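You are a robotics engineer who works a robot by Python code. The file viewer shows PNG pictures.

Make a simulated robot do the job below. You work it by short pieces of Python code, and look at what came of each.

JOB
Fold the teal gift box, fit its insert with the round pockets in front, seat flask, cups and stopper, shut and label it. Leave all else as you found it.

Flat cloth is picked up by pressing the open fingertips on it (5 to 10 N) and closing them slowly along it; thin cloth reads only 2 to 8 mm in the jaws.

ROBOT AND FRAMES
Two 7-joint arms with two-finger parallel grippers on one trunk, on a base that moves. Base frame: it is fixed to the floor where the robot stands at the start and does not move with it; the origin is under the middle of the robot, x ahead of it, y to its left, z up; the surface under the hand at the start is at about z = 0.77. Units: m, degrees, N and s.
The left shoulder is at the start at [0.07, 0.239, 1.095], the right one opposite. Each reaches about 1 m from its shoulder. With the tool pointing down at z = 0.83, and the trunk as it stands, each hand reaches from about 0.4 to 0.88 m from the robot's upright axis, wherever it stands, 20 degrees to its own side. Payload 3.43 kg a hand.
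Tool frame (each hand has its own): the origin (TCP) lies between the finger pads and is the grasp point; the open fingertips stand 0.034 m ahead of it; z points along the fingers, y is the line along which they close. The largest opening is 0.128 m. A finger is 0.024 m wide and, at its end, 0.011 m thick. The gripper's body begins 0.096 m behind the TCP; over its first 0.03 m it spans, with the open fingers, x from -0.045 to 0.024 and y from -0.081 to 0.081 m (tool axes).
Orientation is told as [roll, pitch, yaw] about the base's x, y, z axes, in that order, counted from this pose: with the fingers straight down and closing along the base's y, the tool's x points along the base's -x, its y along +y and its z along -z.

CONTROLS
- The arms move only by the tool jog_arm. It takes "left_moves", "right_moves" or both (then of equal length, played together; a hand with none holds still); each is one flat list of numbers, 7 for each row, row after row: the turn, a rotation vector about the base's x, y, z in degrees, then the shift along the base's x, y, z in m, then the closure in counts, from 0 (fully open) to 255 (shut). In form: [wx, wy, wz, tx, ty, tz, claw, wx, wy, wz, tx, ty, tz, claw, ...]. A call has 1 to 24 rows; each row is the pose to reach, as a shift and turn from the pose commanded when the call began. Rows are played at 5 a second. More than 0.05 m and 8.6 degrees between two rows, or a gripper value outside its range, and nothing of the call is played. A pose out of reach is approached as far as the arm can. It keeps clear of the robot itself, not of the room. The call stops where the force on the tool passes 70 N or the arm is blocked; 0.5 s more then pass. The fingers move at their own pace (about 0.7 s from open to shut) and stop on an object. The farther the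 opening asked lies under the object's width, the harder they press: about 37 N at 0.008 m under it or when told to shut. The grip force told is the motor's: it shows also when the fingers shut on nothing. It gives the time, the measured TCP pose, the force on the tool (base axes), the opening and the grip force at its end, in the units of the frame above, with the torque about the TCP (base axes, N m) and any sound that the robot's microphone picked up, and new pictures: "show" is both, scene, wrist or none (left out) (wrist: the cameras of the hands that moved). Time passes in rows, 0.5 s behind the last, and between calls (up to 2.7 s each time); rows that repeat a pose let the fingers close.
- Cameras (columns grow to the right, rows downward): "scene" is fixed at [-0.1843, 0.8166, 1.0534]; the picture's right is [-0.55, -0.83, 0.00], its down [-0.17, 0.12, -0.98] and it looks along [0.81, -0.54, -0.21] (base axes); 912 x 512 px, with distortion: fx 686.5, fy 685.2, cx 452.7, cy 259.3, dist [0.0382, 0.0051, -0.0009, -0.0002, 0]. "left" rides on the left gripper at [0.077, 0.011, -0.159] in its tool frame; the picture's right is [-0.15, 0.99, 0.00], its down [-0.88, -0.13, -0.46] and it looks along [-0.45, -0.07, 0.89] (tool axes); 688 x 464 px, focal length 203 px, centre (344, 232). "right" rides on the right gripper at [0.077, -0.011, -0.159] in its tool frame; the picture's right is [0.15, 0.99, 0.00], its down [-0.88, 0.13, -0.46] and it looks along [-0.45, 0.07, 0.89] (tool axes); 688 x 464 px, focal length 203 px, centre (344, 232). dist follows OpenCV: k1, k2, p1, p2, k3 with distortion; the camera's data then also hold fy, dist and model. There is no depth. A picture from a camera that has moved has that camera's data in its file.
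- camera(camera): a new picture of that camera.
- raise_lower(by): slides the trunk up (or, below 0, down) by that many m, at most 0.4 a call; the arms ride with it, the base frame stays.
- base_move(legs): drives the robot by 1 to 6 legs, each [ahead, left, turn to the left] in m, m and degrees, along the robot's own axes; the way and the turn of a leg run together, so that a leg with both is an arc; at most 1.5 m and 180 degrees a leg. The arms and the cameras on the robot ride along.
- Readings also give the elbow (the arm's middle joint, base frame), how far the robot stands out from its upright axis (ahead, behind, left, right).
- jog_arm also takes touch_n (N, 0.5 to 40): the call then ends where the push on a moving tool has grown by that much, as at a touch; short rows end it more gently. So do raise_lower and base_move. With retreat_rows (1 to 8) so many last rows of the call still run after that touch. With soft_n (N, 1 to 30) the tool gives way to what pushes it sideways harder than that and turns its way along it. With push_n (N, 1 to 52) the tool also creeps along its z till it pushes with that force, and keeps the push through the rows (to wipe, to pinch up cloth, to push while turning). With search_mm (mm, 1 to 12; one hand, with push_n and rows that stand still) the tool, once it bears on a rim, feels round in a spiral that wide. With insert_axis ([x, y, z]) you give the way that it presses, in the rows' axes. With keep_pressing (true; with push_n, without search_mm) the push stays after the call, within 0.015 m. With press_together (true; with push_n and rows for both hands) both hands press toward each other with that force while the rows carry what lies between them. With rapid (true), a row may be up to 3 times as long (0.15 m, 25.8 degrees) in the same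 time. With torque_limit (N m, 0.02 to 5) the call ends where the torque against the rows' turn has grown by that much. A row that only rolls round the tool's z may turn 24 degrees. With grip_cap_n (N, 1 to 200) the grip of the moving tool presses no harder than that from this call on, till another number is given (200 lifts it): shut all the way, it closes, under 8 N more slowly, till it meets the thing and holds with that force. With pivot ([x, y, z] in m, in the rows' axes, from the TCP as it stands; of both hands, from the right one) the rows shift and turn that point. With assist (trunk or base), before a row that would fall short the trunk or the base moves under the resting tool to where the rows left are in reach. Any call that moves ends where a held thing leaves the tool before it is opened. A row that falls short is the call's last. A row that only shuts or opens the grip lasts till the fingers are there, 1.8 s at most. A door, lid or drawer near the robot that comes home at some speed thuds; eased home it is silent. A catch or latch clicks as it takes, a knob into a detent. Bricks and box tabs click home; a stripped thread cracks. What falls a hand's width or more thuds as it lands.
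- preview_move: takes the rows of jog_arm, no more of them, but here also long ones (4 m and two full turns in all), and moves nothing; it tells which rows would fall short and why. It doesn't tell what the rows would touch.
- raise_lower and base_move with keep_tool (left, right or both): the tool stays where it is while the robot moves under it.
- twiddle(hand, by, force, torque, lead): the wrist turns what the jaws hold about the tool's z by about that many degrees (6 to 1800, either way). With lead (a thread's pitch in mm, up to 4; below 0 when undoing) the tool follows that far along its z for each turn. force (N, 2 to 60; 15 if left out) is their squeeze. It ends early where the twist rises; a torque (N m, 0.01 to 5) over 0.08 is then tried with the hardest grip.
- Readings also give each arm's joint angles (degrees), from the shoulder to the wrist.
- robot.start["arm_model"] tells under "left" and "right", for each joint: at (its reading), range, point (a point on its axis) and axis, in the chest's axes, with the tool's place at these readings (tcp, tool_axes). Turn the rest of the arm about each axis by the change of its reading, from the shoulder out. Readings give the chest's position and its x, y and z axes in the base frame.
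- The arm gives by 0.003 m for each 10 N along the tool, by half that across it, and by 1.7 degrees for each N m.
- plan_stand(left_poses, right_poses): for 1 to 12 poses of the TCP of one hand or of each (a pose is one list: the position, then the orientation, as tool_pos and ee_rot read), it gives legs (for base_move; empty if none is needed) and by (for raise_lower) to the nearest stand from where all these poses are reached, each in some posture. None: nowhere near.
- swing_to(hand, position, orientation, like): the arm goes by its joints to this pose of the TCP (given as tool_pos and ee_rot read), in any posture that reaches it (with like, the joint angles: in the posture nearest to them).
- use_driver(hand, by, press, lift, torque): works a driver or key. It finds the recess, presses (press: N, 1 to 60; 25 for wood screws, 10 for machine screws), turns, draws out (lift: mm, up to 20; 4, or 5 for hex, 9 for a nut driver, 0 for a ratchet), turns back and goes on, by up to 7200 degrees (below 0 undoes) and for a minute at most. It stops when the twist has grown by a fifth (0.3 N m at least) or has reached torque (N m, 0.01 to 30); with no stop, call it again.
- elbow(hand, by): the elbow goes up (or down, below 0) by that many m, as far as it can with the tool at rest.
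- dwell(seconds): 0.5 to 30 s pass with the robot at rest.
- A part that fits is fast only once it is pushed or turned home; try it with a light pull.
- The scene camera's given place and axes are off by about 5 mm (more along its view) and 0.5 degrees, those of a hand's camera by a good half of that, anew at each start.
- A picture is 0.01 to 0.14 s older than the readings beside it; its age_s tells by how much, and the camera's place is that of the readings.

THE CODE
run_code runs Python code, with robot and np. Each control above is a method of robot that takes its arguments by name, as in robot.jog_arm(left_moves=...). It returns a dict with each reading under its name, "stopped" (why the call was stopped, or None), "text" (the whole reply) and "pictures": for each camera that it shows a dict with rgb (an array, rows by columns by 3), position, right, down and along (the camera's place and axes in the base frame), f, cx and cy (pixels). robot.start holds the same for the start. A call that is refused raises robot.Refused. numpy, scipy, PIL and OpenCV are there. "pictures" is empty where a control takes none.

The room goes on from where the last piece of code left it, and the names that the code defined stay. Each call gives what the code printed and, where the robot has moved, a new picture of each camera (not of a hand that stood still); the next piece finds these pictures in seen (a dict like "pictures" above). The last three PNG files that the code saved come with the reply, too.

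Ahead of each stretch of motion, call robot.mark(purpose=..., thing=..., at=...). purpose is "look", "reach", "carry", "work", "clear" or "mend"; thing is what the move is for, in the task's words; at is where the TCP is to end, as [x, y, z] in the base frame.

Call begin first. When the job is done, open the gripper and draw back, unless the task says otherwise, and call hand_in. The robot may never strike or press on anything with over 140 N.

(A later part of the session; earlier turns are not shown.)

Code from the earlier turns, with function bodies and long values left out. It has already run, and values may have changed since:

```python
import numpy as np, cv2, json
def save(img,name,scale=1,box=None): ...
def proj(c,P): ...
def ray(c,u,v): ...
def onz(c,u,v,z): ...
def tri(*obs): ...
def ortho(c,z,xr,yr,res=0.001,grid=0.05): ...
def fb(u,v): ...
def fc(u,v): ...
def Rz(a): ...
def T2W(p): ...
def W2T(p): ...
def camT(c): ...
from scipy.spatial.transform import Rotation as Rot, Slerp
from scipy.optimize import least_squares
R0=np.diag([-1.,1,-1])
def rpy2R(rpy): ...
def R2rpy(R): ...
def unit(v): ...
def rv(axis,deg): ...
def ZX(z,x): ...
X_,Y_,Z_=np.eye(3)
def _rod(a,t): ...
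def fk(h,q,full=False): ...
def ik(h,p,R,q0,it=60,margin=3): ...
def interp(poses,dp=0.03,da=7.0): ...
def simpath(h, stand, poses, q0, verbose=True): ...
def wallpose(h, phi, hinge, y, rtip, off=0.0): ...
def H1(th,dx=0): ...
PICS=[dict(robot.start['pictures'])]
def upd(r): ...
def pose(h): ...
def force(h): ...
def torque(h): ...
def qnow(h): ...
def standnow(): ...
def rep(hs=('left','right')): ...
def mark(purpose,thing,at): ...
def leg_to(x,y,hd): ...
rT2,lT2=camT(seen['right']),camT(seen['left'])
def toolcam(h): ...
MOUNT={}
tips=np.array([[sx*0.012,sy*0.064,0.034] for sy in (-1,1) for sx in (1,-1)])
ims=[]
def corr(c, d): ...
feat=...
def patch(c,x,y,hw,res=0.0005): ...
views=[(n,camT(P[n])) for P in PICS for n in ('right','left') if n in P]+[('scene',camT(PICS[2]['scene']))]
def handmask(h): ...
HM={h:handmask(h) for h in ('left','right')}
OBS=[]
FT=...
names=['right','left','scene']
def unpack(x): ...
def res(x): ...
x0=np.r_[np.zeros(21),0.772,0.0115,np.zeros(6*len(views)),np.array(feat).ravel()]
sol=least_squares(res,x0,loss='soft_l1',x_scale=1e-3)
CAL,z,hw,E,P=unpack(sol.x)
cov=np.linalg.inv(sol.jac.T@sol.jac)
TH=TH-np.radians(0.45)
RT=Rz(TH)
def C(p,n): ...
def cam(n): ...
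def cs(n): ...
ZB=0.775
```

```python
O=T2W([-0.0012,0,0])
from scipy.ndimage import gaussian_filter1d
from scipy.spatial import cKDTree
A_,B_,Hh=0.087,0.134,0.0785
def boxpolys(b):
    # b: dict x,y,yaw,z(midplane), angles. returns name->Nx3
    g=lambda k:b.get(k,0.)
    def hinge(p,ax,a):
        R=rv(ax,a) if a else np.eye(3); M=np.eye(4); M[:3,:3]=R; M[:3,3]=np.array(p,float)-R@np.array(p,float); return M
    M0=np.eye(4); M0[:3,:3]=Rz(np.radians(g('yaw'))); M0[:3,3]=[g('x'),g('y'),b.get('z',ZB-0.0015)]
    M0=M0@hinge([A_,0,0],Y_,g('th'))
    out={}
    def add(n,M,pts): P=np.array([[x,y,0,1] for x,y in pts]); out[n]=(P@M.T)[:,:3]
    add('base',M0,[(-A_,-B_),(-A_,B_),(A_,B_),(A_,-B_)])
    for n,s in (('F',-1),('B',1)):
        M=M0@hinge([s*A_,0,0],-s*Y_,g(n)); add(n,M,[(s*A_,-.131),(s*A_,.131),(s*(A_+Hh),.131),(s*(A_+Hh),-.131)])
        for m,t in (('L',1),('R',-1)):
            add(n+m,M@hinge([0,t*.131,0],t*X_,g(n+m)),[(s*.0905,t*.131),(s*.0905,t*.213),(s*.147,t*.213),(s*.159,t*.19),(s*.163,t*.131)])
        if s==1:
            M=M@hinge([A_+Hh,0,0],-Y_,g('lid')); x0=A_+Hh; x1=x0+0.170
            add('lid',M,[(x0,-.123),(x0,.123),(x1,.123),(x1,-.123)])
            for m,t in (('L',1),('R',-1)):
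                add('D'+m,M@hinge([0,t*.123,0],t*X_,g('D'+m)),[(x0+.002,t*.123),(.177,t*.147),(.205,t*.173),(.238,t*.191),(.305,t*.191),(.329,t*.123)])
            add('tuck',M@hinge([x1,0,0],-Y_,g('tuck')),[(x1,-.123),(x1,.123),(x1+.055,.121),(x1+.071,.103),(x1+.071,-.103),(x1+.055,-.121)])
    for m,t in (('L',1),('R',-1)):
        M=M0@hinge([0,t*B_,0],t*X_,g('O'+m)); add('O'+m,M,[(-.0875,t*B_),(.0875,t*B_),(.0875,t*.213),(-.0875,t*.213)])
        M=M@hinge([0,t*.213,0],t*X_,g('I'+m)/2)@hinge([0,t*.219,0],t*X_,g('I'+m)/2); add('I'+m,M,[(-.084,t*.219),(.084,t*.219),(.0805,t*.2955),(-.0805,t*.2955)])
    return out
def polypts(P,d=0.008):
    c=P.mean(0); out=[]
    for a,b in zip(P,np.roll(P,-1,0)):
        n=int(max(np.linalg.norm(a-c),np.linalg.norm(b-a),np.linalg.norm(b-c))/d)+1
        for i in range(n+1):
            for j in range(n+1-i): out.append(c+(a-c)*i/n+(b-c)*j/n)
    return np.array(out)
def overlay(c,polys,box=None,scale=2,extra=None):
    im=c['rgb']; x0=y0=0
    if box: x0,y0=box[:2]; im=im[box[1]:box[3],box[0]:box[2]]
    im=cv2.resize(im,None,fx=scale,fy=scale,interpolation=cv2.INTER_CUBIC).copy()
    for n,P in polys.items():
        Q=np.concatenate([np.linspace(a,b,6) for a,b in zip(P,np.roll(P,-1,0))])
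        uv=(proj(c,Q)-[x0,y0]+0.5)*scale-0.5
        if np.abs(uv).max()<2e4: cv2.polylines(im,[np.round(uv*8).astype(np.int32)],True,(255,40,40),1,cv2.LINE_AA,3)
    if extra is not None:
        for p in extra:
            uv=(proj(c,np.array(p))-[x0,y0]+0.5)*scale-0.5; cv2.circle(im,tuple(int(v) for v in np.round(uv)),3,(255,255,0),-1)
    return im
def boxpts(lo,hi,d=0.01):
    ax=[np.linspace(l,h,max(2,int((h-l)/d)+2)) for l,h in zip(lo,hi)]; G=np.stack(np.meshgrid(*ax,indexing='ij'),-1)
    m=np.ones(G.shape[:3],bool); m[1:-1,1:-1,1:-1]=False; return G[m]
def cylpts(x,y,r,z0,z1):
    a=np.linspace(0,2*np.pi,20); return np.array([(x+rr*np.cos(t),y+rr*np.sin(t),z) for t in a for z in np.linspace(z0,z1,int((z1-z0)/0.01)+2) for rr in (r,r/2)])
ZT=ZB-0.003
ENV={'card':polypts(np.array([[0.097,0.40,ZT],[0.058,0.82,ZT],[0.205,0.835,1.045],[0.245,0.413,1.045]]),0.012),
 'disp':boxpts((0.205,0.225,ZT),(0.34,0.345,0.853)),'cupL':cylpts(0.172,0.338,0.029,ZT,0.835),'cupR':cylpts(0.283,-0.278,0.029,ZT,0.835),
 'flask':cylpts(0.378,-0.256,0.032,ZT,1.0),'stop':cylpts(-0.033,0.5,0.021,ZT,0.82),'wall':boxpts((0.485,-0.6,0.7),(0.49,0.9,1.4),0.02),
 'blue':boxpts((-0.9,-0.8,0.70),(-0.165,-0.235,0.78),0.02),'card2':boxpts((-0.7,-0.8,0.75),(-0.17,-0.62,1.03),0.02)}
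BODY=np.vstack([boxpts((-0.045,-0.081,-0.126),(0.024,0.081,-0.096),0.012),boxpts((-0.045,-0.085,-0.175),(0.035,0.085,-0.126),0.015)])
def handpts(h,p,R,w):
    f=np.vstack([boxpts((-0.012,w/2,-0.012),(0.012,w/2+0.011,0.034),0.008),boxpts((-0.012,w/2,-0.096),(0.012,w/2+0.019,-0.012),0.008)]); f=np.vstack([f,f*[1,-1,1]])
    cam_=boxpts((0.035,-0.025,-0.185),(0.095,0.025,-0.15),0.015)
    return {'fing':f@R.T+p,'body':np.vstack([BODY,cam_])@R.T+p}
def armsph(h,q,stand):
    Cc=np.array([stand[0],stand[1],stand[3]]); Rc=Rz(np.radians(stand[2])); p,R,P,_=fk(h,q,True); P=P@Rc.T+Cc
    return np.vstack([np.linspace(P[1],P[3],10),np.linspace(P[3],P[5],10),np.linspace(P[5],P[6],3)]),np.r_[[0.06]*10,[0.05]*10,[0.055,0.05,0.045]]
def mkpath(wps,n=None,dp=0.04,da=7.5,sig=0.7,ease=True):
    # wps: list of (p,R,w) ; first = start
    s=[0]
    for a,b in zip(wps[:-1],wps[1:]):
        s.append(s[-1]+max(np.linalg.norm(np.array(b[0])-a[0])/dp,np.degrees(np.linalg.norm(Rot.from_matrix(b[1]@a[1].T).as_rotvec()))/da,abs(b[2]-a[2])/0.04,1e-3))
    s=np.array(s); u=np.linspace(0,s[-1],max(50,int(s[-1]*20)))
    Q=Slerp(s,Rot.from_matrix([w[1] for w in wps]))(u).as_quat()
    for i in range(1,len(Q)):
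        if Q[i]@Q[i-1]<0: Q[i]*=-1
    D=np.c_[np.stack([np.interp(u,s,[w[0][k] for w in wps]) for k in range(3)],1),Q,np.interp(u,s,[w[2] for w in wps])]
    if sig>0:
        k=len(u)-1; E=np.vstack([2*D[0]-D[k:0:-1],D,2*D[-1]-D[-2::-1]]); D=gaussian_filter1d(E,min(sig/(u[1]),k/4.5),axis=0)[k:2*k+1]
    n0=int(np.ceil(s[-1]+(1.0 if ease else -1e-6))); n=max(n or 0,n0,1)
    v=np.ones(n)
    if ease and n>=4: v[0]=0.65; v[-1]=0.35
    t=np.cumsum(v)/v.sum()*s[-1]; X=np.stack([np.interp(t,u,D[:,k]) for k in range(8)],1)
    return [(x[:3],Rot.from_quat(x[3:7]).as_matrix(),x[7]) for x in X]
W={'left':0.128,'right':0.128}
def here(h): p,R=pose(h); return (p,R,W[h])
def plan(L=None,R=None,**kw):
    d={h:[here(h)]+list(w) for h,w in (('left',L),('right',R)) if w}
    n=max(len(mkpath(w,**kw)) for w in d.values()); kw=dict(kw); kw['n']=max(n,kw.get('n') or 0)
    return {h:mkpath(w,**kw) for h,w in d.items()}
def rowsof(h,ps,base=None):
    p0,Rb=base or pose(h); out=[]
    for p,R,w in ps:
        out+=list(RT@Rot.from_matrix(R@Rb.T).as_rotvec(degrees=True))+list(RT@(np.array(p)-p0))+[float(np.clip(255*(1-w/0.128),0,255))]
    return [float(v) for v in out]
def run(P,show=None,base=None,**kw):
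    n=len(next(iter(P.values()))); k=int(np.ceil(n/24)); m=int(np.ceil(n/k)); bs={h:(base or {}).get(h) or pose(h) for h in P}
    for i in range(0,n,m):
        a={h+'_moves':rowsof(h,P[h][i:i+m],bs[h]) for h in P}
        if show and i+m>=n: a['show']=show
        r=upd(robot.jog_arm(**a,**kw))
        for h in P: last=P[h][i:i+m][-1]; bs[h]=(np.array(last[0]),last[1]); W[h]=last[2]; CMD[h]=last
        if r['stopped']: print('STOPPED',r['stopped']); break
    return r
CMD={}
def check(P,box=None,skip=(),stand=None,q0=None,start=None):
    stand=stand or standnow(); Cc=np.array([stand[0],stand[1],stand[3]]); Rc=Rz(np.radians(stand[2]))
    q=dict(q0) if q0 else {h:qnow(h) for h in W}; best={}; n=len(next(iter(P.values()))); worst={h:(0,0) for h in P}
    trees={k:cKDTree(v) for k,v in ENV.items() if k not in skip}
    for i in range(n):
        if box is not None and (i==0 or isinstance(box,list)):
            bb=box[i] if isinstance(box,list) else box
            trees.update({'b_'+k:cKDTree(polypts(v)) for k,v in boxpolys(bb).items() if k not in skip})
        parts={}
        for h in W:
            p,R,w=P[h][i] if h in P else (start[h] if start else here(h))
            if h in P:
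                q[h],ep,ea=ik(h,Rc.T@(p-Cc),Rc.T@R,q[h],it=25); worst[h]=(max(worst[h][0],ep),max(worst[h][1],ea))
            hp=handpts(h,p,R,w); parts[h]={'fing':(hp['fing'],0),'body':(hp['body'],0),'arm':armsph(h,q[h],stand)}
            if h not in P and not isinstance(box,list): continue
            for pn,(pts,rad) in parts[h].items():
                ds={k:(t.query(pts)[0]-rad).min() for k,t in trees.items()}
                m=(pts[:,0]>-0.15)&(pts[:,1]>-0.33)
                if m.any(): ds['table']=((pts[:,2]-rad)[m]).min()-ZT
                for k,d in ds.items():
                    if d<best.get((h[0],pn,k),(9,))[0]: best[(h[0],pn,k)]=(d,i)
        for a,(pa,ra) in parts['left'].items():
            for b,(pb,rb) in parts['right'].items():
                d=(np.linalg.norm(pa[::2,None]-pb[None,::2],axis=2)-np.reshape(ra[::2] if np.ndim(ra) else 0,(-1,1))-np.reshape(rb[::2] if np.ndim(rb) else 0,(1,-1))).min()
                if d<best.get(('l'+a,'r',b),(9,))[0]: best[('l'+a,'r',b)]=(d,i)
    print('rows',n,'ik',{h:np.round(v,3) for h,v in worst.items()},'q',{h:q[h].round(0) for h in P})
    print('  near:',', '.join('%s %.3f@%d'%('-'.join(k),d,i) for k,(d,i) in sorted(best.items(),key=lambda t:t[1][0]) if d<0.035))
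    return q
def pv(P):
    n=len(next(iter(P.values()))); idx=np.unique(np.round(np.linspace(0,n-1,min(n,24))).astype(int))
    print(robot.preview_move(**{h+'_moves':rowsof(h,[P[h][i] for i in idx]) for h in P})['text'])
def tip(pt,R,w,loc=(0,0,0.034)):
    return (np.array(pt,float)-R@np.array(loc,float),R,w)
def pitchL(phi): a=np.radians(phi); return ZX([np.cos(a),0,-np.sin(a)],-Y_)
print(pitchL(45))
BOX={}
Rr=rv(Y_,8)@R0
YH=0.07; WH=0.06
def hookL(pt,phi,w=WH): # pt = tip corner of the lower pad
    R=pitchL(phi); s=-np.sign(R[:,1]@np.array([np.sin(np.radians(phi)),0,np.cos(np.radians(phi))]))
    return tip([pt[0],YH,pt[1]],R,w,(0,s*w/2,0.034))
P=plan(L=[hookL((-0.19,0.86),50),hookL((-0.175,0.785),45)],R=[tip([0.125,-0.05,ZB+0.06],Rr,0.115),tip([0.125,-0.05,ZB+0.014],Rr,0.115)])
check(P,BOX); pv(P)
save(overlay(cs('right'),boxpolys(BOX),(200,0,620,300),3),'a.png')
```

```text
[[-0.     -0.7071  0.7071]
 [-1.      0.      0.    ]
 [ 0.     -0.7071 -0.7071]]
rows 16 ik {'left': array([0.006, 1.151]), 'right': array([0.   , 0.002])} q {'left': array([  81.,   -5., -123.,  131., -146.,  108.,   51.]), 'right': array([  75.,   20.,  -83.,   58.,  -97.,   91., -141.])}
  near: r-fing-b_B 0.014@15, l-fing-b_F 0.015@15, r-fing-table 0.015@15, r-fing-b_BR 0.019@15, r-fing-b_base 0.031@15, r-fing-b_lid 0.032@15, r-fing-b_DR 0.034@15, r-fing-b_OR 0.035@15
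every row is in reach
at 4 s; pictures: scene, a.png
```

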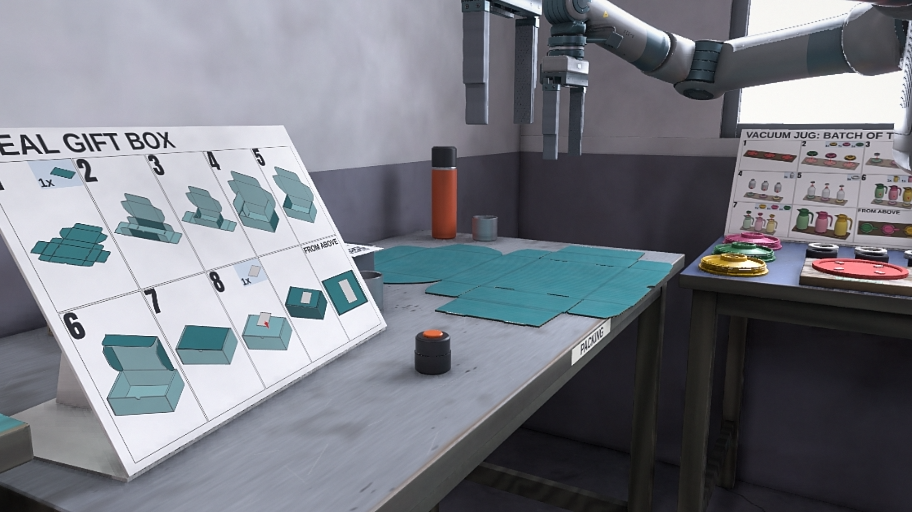

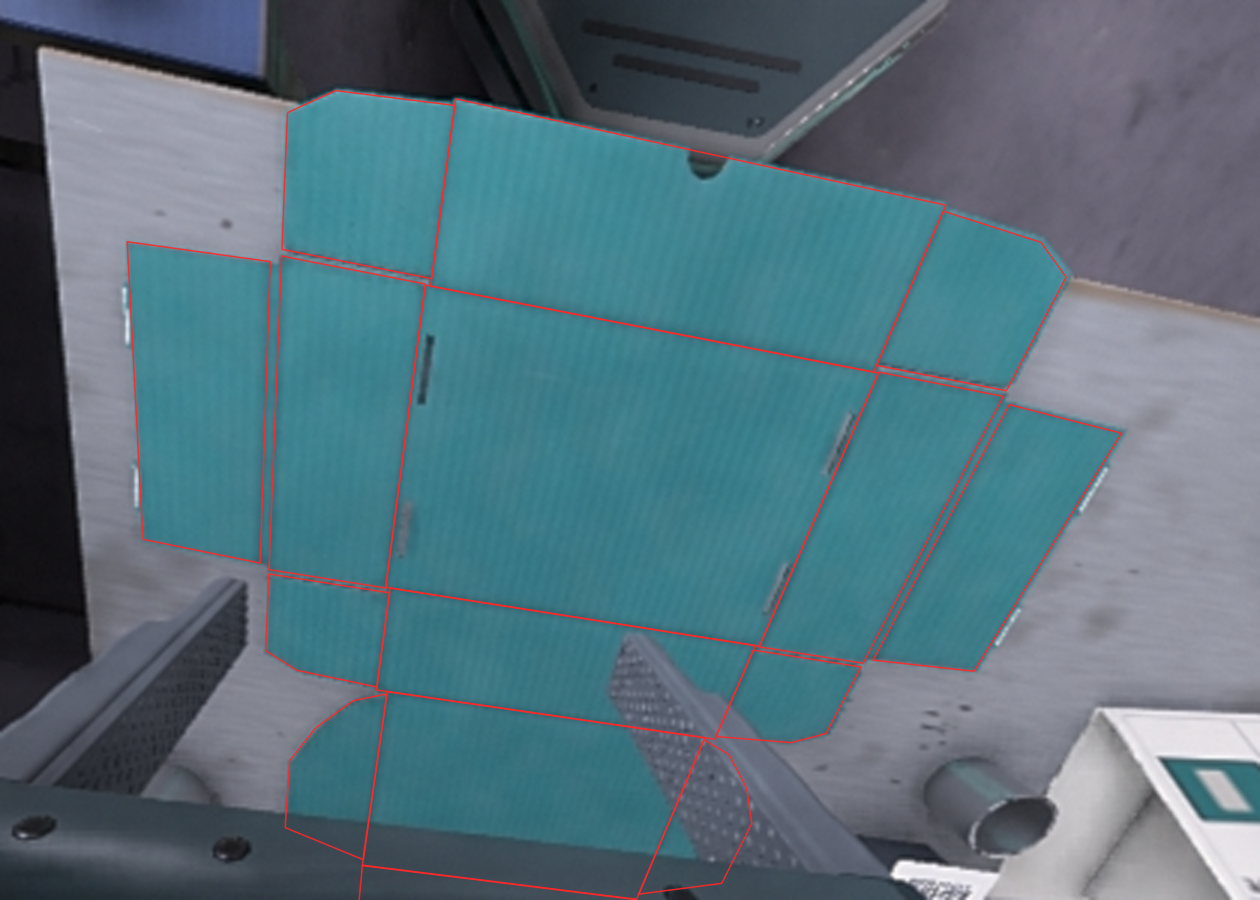

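```python
mark('reach','teal gift box',P['left'][-1][0])
r=run(P); rep()
pR=robot.camera(camera='right')['pictures']['right']; PICS.append({'right':pR,'left':robot.camera(camera='left')['pictures']['left']})
p,R,w=CMD['right']
mark('work','teal gift box: hold the back wall down',p-[0,0,0.015])
r=run({'right':[(p-[0,0,0.004*i],R,w) for i in range(1,6)]},touch_n=6); print(r['text']); rep()
p,R=pose('right'); print('lowest tip z',min((p+R@np.array([sx*0.012,0,0.034]))[2] for sx in (-1,1)))
save(overlay(cam('left'),boxpolys(BOX),(100,0,600,320),3),'a.png')
```

```text
t 9.1 stopped: None []
  l p [-0.1776  0.0699  0.8299] z [ 0.708  0.004 -0.706] x [ 0.004 -1.    -0.002] F [0.1 0.  0.6] M [-0.   -0.03  0.01] w 0.0611 g 0.1 q [  87.   -9. -127.  132. -142.  105.   59.]
  r p [ 0.1293 -0.0492  0.823 ] z [-0.137  0.    -0.991] x [-0.991  0.001  0.137] F [-0.7 -0.1 -0.7] M [-0.01 -0.02 -0.04] w 0.1157 g 0.1 q [  76.   20.  -83.   60.  -98.   91. -139.]
STOPPED stopped in row 4 (right hand): the force on the tool changed by as much as was asked; the commanded pose now lies on the row's line, as far along as the tool got
time_s: 10.4
left_tool_pos: [0.5106, -0.0182, 0.8297]
left_ee_rot: [-45.0, -0.1, 117.8]
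left_wrist_force: [0.4, -0.9, -1.0]
left_wrist_torque: [0.02, 0.02, 0.0]
left_gripper_width: 0.0611
left_grasp_force: 0.0
left_joint angles: [87.1, -9.0, -127.2, 131.9, -142.3, 104.8, 59.1]
left_elbow: [0.4795, 0.1779, 1.1507]
right_tool_pos: [0.8382, 0.0156, 0.8182]
right_ee_rot: [0.0, 7.9, 27.4]
right_wrist_force: [-0.1, -0.2, 1.2]
right_wrist_torque: [-0.04, -0.05, -0.03]
right_gripper_width: 0.1157
right_grasp_force: 0.0
right_joint angles: [75.5, 19.9, -82.7, 59.4, -97.9, 90.9, -139.7]
right_elbow: [0.7069, -0.2686, 1.0934]
right joints allow a turn about the tool's z of: [330.0, -30.0]
trunk travel left (down, up): [-0.673, 0.267]
robot x, y, heading: [0.1248, -0.1873, 29.2]
stands out: [0.815, 0.299, 0.307, 0.434]
chest position: [0.1288, -0.1833, 1.1919]
chest axes: [[0.8763, 0.4817, -0.0044], [-0.4817, 0.8763, 0.0009], [0.0043, 0.0013, 1.0]]
stopped in row 4 (right hand): the force on the tool changed by as much as was asked; the commanded pose now lies on the row's line, as far along as the tool got
t 10.4 stopped: stopped in row 4 (right hand): the force on the tool changed by as much as was asked; the commanded pose now lies on the row's line, as far along as the tool got []
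  l p [-0.1777  0.07    0.8297] z [ 0.707  0.006 -0.707] x [ 0.006 -1.    -0.002] F [-0.1 -1.  -1. ] M [0.03 0.01 0.  ] w 0.0611 g 0.0 q [  87.   -9. -127.  132. -142.  105.   59.]
  r p [ 0.1286 -0.051   0.8182] z [-0.137  0.    -0.991] x [-0.991  0.001  0.137] F [-0.2 -0.1  1.2] M [-0.06 -0.03 -0.03] w 0.1157 g 0.0 q [  76.   20.  -83.   59.  -98.   91. -140.]
lowest tip z 0.7828733436974518
at 10 s; pictures: scene, right, left, a.png
```

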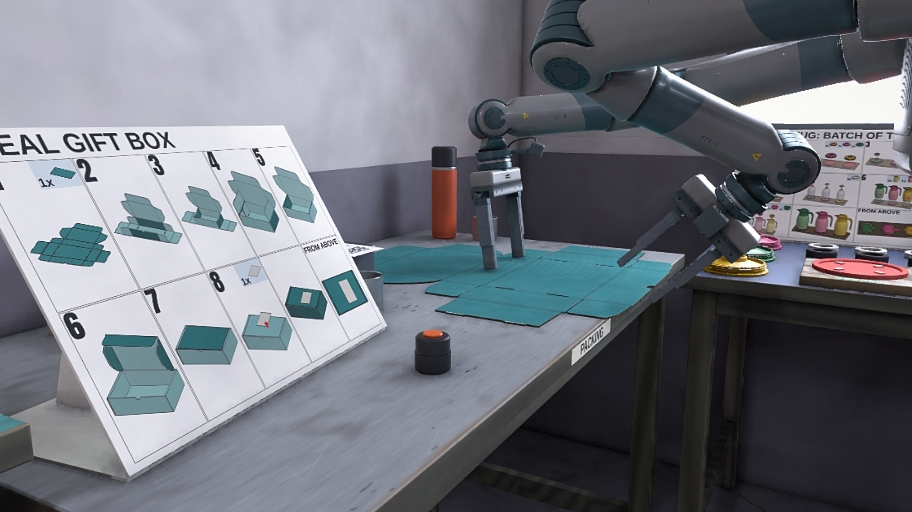

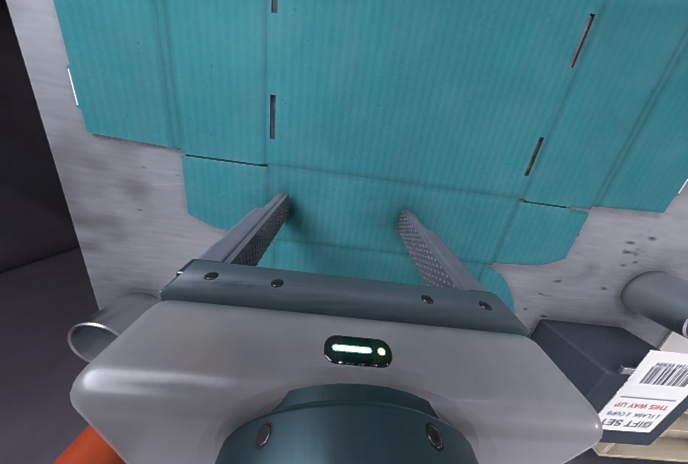

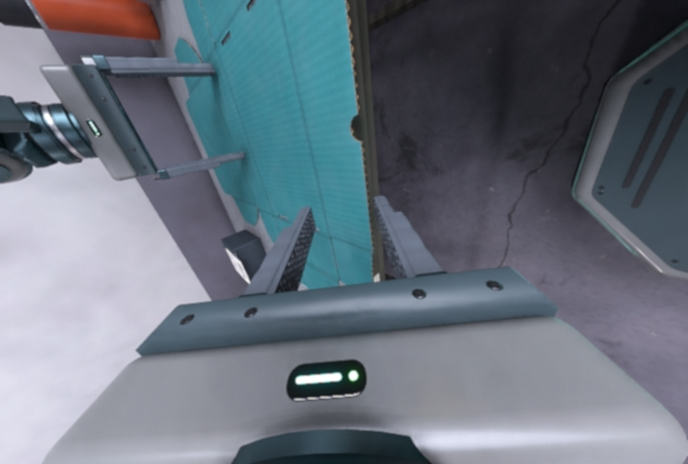

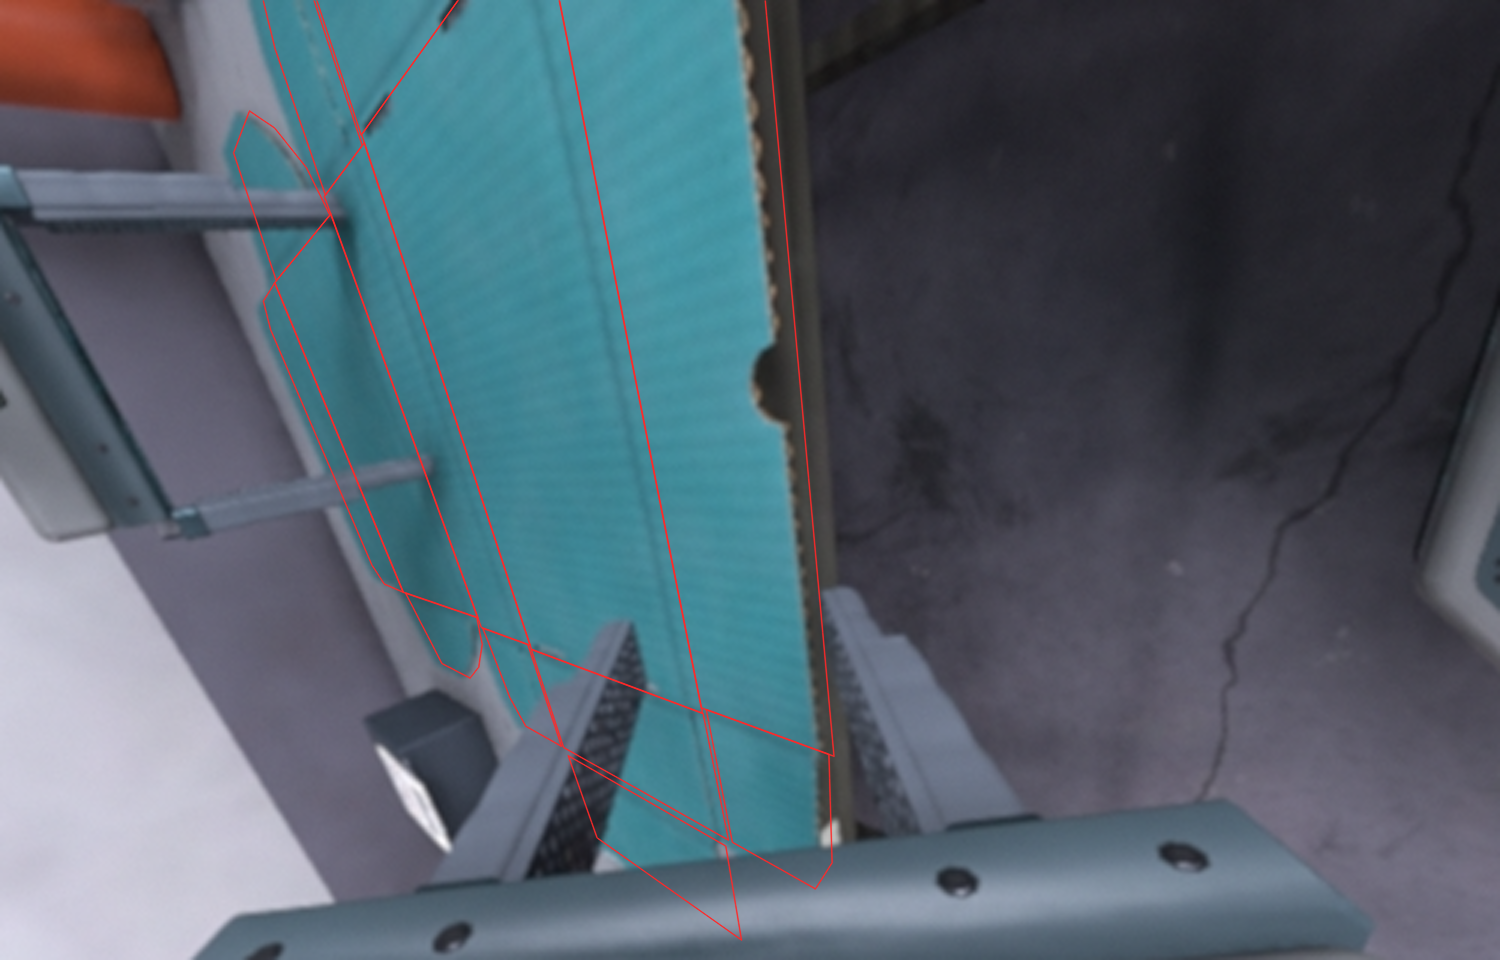

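```python
PICS.append({'right':seen['right']})
ZB=0.782
def patch(c,x,y,hw,res=0.0005):
    im=ortho(c,ZB,(x-hw,x+hw),(y-hw,y+hw),res,0).astype(np.float32)
    return cv2.GaussianBlur(im[...,0]*0.7+im[...,1]*0.3,(0,0),3)
def rawviews(): return [(n,camT(Pp[n])) for Pp in PICS for n in ('right','left') if n in Pp]+[('scene',camT(PICS[2]['scene']))]
views=rawviews()
refc=C(PICS[2]['right'],'right')
feat=[(sx*0.046,sy*0.126) for sx in(-1,1) for sy in (-1,1)]+[(sx*0.080,sy*0.292) for sx in(-1,1) for sy in (-1,1)]+[(-0.087,-0.21),(-0.087,0.21),(0.087,0.21),(-0.162,0),(-0.15,0.205),(-0.15,-0.205),(0.146,0.206),(0.162,-0.127),(0.12,0.285),(-0.087,-0.131),(-0.087,0.131),(0.087,-0.131),(0.087,0.131)]
OBS=[]
for j,(x,y) in enumerate(feat):
    ref=patch(refc,x,y,0.022)
    for i,(n,c0) in enumerate(views):
        c=corr(c0,CAL[n])
        uv=proj(c,np.array([[x+a,y+b,ZB] for a in(-.025,0,.025) for b in (-.025,0,.025)]))
        H_,W_=c['rgb'].shape[:2]
        if (uv<0).any() or (uv[:,0]>W_-1).any() or (uv[:,1]>H_-1).any(): continue
        if n!='scene' and HM[n][uv[:,1].astype(int),uv[:,0].astype(int)].any(): continue
        m=cv2.matchTemplate(patch(c,x,y,0.042),ref,cv2.TM_CCOEFF_NORMED)
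        _,s,_,(u,v)=cv2.minMaxLoc(m)
        if s<0.8 or min(u,v)<2 or max(u,v)>m.shape[0]-3: continue
        OBS.append((i,j,proj(c,np.array([x+0.02-v*0.0005,y+0.02-u*0.0005,ZB]))))
print(len(OBS),np.bincount([o[0] for o in OBS]),[v[0] for v in views])
def res(x,zsig=0.0012):
    D,z,hw,E,Pp=unpack(x); cs_=[corr(corr(c,E[i]),D[n]) for i,(n,c) in enumerate(views)]
    r=[(proj(cs_[i],np.r_[Pp[j],z])-uv)/(0.4 if views[i][0]!='scene' else 0.8) for i,j,uv in OBS]
    t=np.array([[sx*hw,sy*0.064,0.034] for sy in (-1,1) for sx in (1,-1)])
    r+=[((proj(corr(MOUNT[h],D[h]),t)-FT[h])/0.8).ravel() for h in FT]
    r+=[D[n]/np.r_[[np.radians(0.4)]*3,0.004,0.004,0.005,0.01] for n in names]
    r+=[(E/np.r_[[np.radians(0.1)]*3,[0.0008]*3]).ravel(),[(z-0.782)/zsig,(hw-0.0115)/0.001],((Pp-np.array(feat))/0.05).ravel()]
    return np.concatenate(r)
x0=np.r_[np.concatenate([CAL[n] for n in names]),0.782,0.0115,np.zeros(6*len(views)),np.array(feat).ravel()]
for zs in (0.02,0.0012):
    sol=least_squares(res,x0,loss='soft_l1',x_scale=1e-3,args=(zs,))
    D,z,hw,E,Pp=unpack(sol.x)
    print(z,hw,np.sqrt(np.mean(sol.fun[:2*len(OBS)]**2)),sol.cost)
    for n in names: print(n,np.degrees(D[n][:3]),D[n][3:])
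print(np.c_[np.array(feat),Pp]); print(np.c_[np.degrees(E[:,:3]),E[:,3:]])
CAL=D
save(ortho(cs('right'),ZB,(-0.1,0.25),(-0.32,0.32),0.0004,0.02),'a.png')
save(ortho(C(PICS[2]['right'],'right'),ZB,(-0.19,0.25),(-0.32,0.32),0.0004,0.02),'b.png')
```

```text
85 [ 9  9 14 12 19 14  4  0  4] ['right', 'left', 'right', 'left', 'right', 'left', 'right', 'left', 'right', 'scene']
0.7766453338125432 0.01119742179329481 0.6003446275582114 33.27685905781618
right [-0.1832 -0.1474  0.304 ] [-0.0003 -0.     -0.002   0.0035]
left [-0.1044 -0.0742  0.2531] [ 0.0008  0.0002  0.008  -0.0061]
scene [ 0. -0.  0.] [-0. -0. -0.  0.]
0.7780088565826543 0.01121344566027695 0.5958850735667945 36.27433760551274
right [-0.1833 -0.1363  0.3249] [-0.0002  0.0001 -0.003   0.004 ]
left [-0.1387 -0.0932  0.2624] [ 0.0008  0.0001  0.0078 -0.0067]
scene [ 0. -0.  0.] [-0.  0.  0. -0.]
[[-0.046  -0.126  -0.046  -0.126 ]
 [-0.046   0.126  -0.0467  0.1296]
 [ 0.046  -0.126   0.0473 -0.1254]
 [ 0.046   0.126   0.0475  0.1302]
 [-0.08   -0.292  -0.08   -0.2941]
 [-0.08    0.292  -0.0814  0.2982]
 [ 0.08   -0.292   0.0831 -0.294 ]
 [ 0.08    0.292   0.081   0.299 ]
 [-0.087  -0.21   -0.0871 -0.2112]
 [-0.087   0.21   -0.0885  0.215 ]
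 [ 0.087   0.21    0.0881  0.2164]
 [-0.162   0.     -0.164   0.0013]
 [-0.15    0.205  -0.1525  0.2094]
 [-0.15   -0.205  -0.152  -0.2062]
 [ 0.146   0.206   0.148   0.2118]
 [ 0.162  -0.127   0.165  -0.1265]
 [ 0.12    0.285   0.1213  0.2919]
 [-0.087  -0.131  -0.0878 -0.1313]
 [-0.087   0.131  -0.0888  0.1336]
 [ 0.087  -0.131   0.0888 -0.1308]
 [ 0.087   0.131   0.0888  0.1343]]
[[-0.058  -0.0007 -0.033   0.0014  0.0008  0.0009]
 [ 0.0312 -0.0454 -0.0057 -0.0005 -0.0004  0.0006]
 [-0.0191  0.0568  0.0043  0.0002  0.0006  0.0002]
 [-0.0359  0.0229 -0.0108  0.0002  0.0003 -0.0001]
 [ 0.0245 -0.0197 -0.055  -0.0001 -0.0001 -0.0007]
 [ 0.0208  0.0264  0.0282  0.0006 -0.0003 -0.0007]
 [ 0.0027 -0.0201  0.0645 -0.0003 -0.0003  0.    ]
 [ 0.      0.     -0.      0.      0.      0.    ]
 [ 0.0131  0.0023  0.0692 -0.0002 -0.0005 -0.0009]
 [-0.      0.      0.     -0.     -0.      0.    ]]
at 10 s; pictures: a.png, b.png
```

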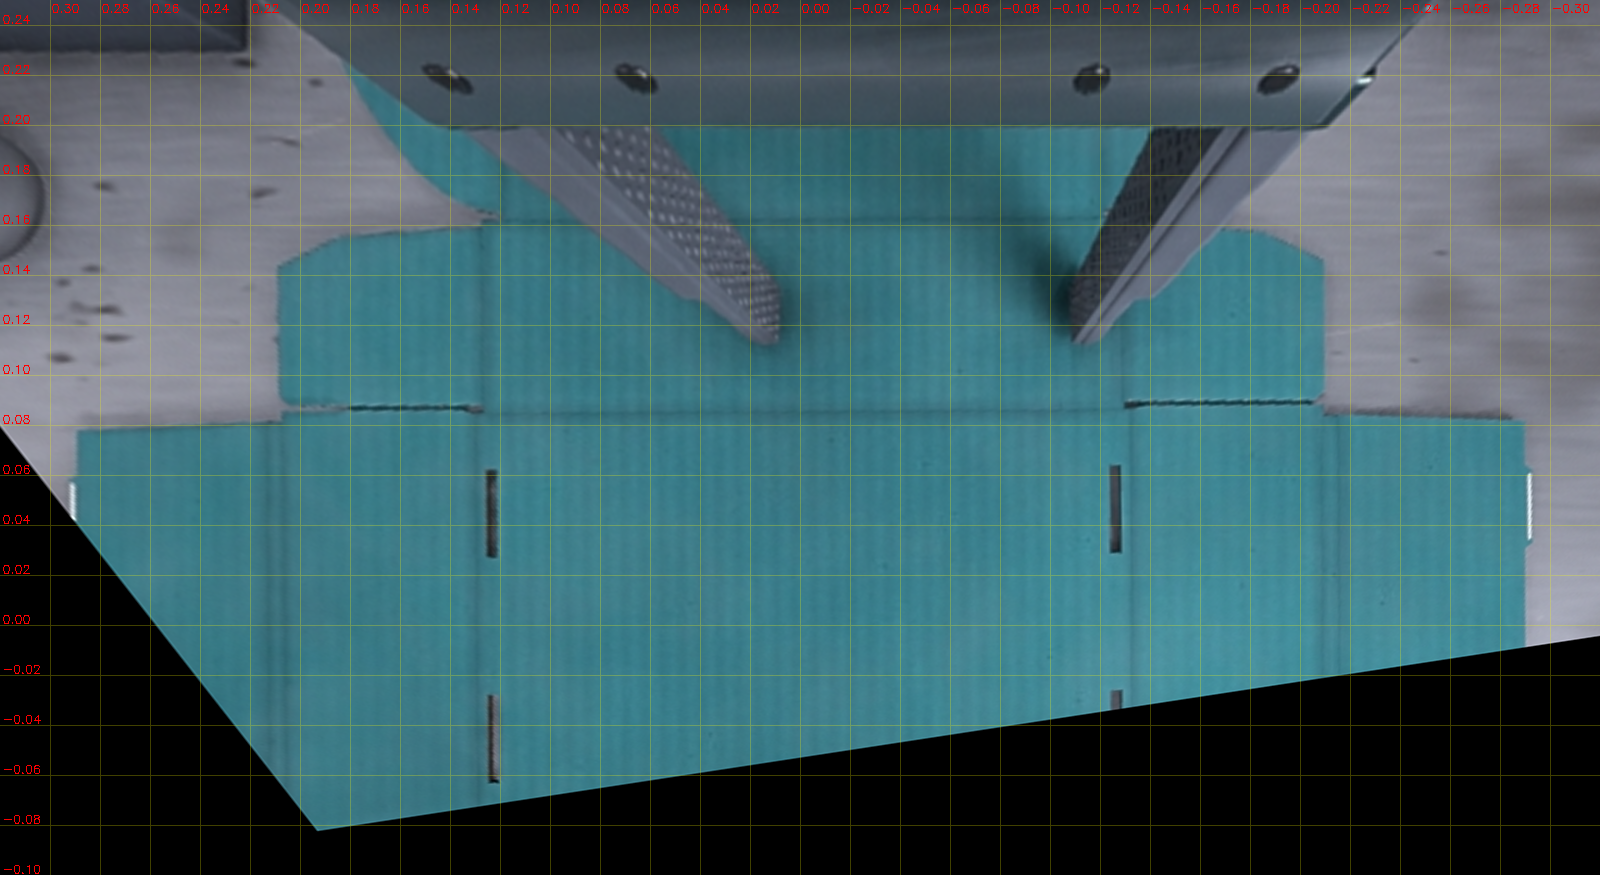

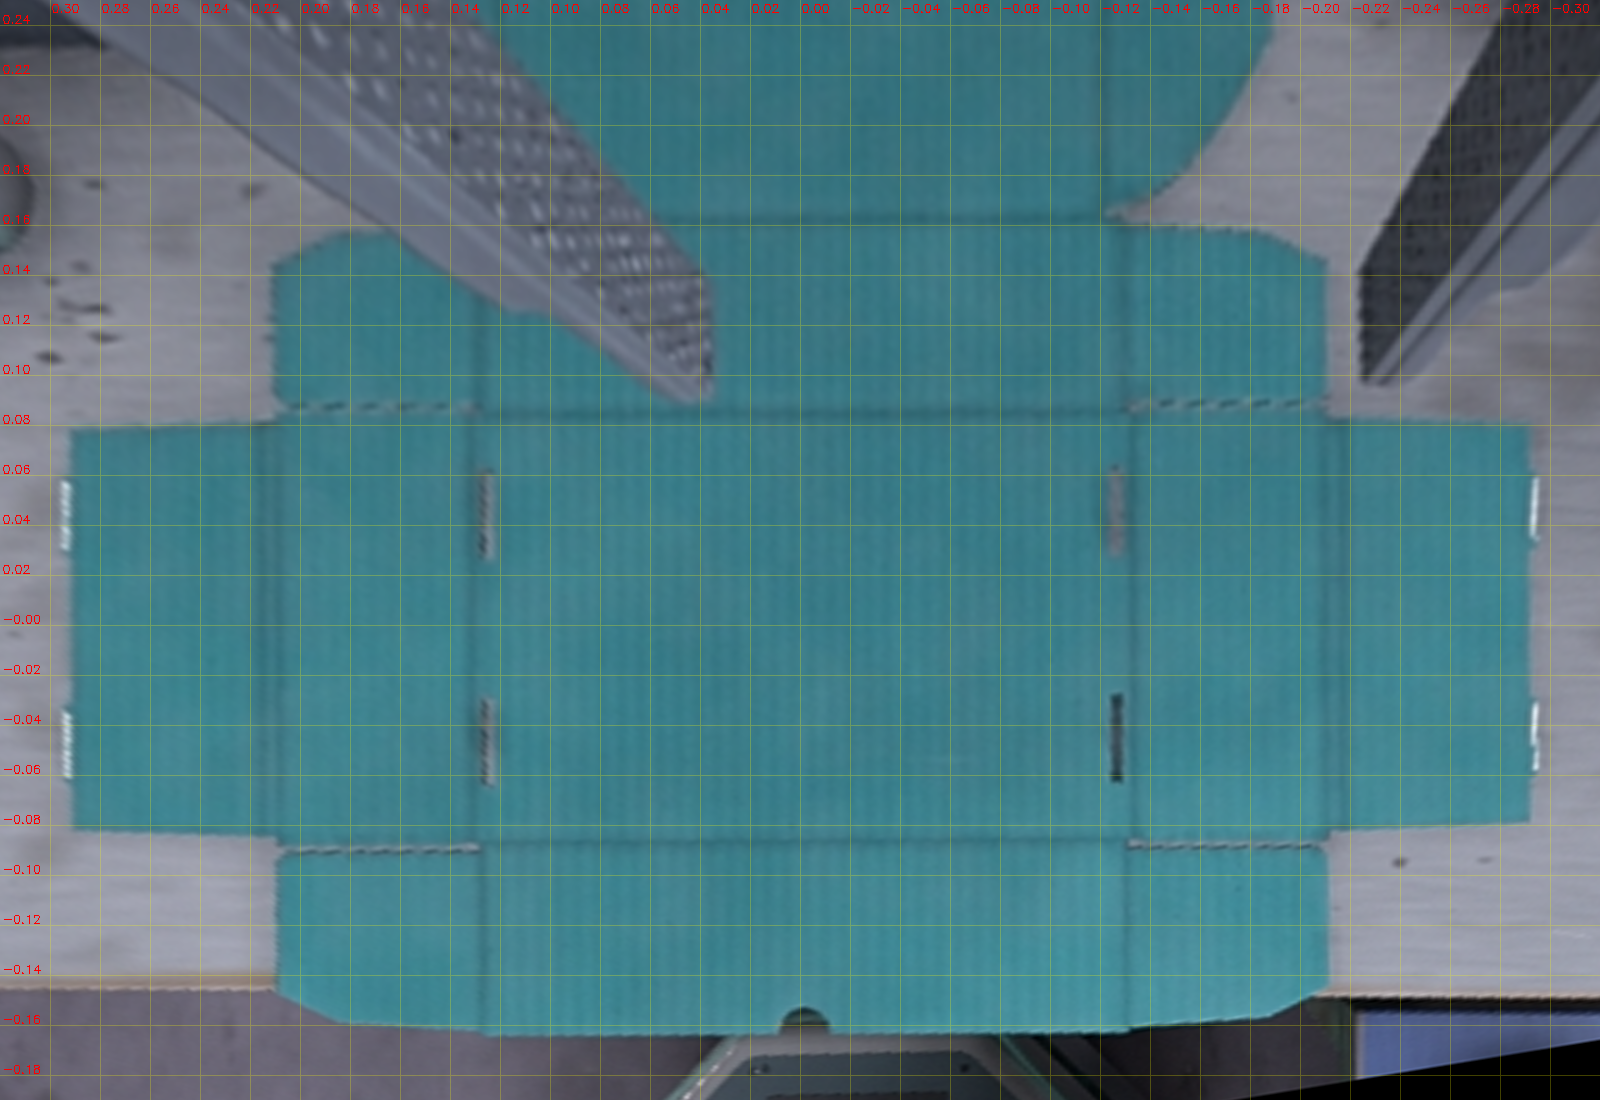

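```python
p,R,w=here('right')
r=run({'right':[(p,R,w)]*3},push_n=15,keep_pressing=True); print(r['text']); rep()
p,R=pose('right'); print('lowest tip z',min((p+R@np.array([sx*0.012,0,0.034]))[2] for sx in (-1,1)))
save(robot.camera(camera='scene')['pictures']['scene']['rgb'],'a.png',5,(400,220,700,340))
save(robot.camera(camera='left')['pictures']['left']['rgb'],'b.png',5,(170,0,450,300))
```

```text
time_s: 11.2
left_tool_pos: [0.5086, -0.0183, 0.8313]
left_ee_rot: [-45.2, 0.0, 117.6]
left_wrist_force: [-0.5, 0.6, 0.3]
left_mean force: [-0.28, -0.02, 0.21]
left_wrist_torque: [0.01, 0.0, 0.0]
left_gripper_width: 0.0611
left_grasp_force: 0.1
left_joint angles: [87.0, -9.0, -127.3, 131.9, -142.3, 104.7, 59.1]
left_elbow: [0.4795, 0.1779, 1.1507]
right_tool_pos: [0.8379, 0.0154, 0.8179]
right_ee_rot: [0.1, 7.5, 27.5]
right_wrist_force: [2.2, 0.4, 13.9]
right_mean force: [0.57, -0.2, 7.85]
right_still pressing with: 15
right_wrist_torque: [0.03, -0.15, 0.04]
right_gripper_width: 0.1157
right_grasp_force: 0.1
right_joint angles: [75.4, 20.0, -82.8, 59.7, -98.2, 90.4, -139.5]
right_elbow: [0.7073, -0.2695, 1.0945]
right joints allow a turn about the tool's z of: [330.0, -30.0]
trunk travel left (down, up): [-0.673, 0.267]
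robot x, y, heading: [0.1249, -0.1873, 29.2]
stands out: [0.813, 0.299, 0.307, 0.435]
chest position: [0.1276, -0.1836, 1.1925]
chest axes: [[0.8764, 0.4816, -0.0031], [-0.4816, 0.8764, 0.0008], [0.0031, 0.0008, 1.0]]
t 11.2 stopped: None []
  l p [-0.1795  0.0708  0.8313] z [ 0.71   0.002 -0.705] x [ 0.003 -1.     0.   ] F [-0.2  0.8  0.3] M [ 0.01 -0.    0.  ] w 0.0611 g 0.1 q [  87.   -9. -127.  132. -142.  105.   59.]
  r p [ 0.1283 -0.051   0.8179] z [-0.131  0.002 -0.991] x [-0.991 -0.001  0.131] F [ 2.1 -0.7 13.9] M [-0.04 -0.15  0.04] w 0.1157 g 0.1 q [  75.   20.  -83.   60.  -98.   90. -140.]
lowest tip z 0.7826246117485706
at 11 s; pictures: scene, a.png, b.png
```

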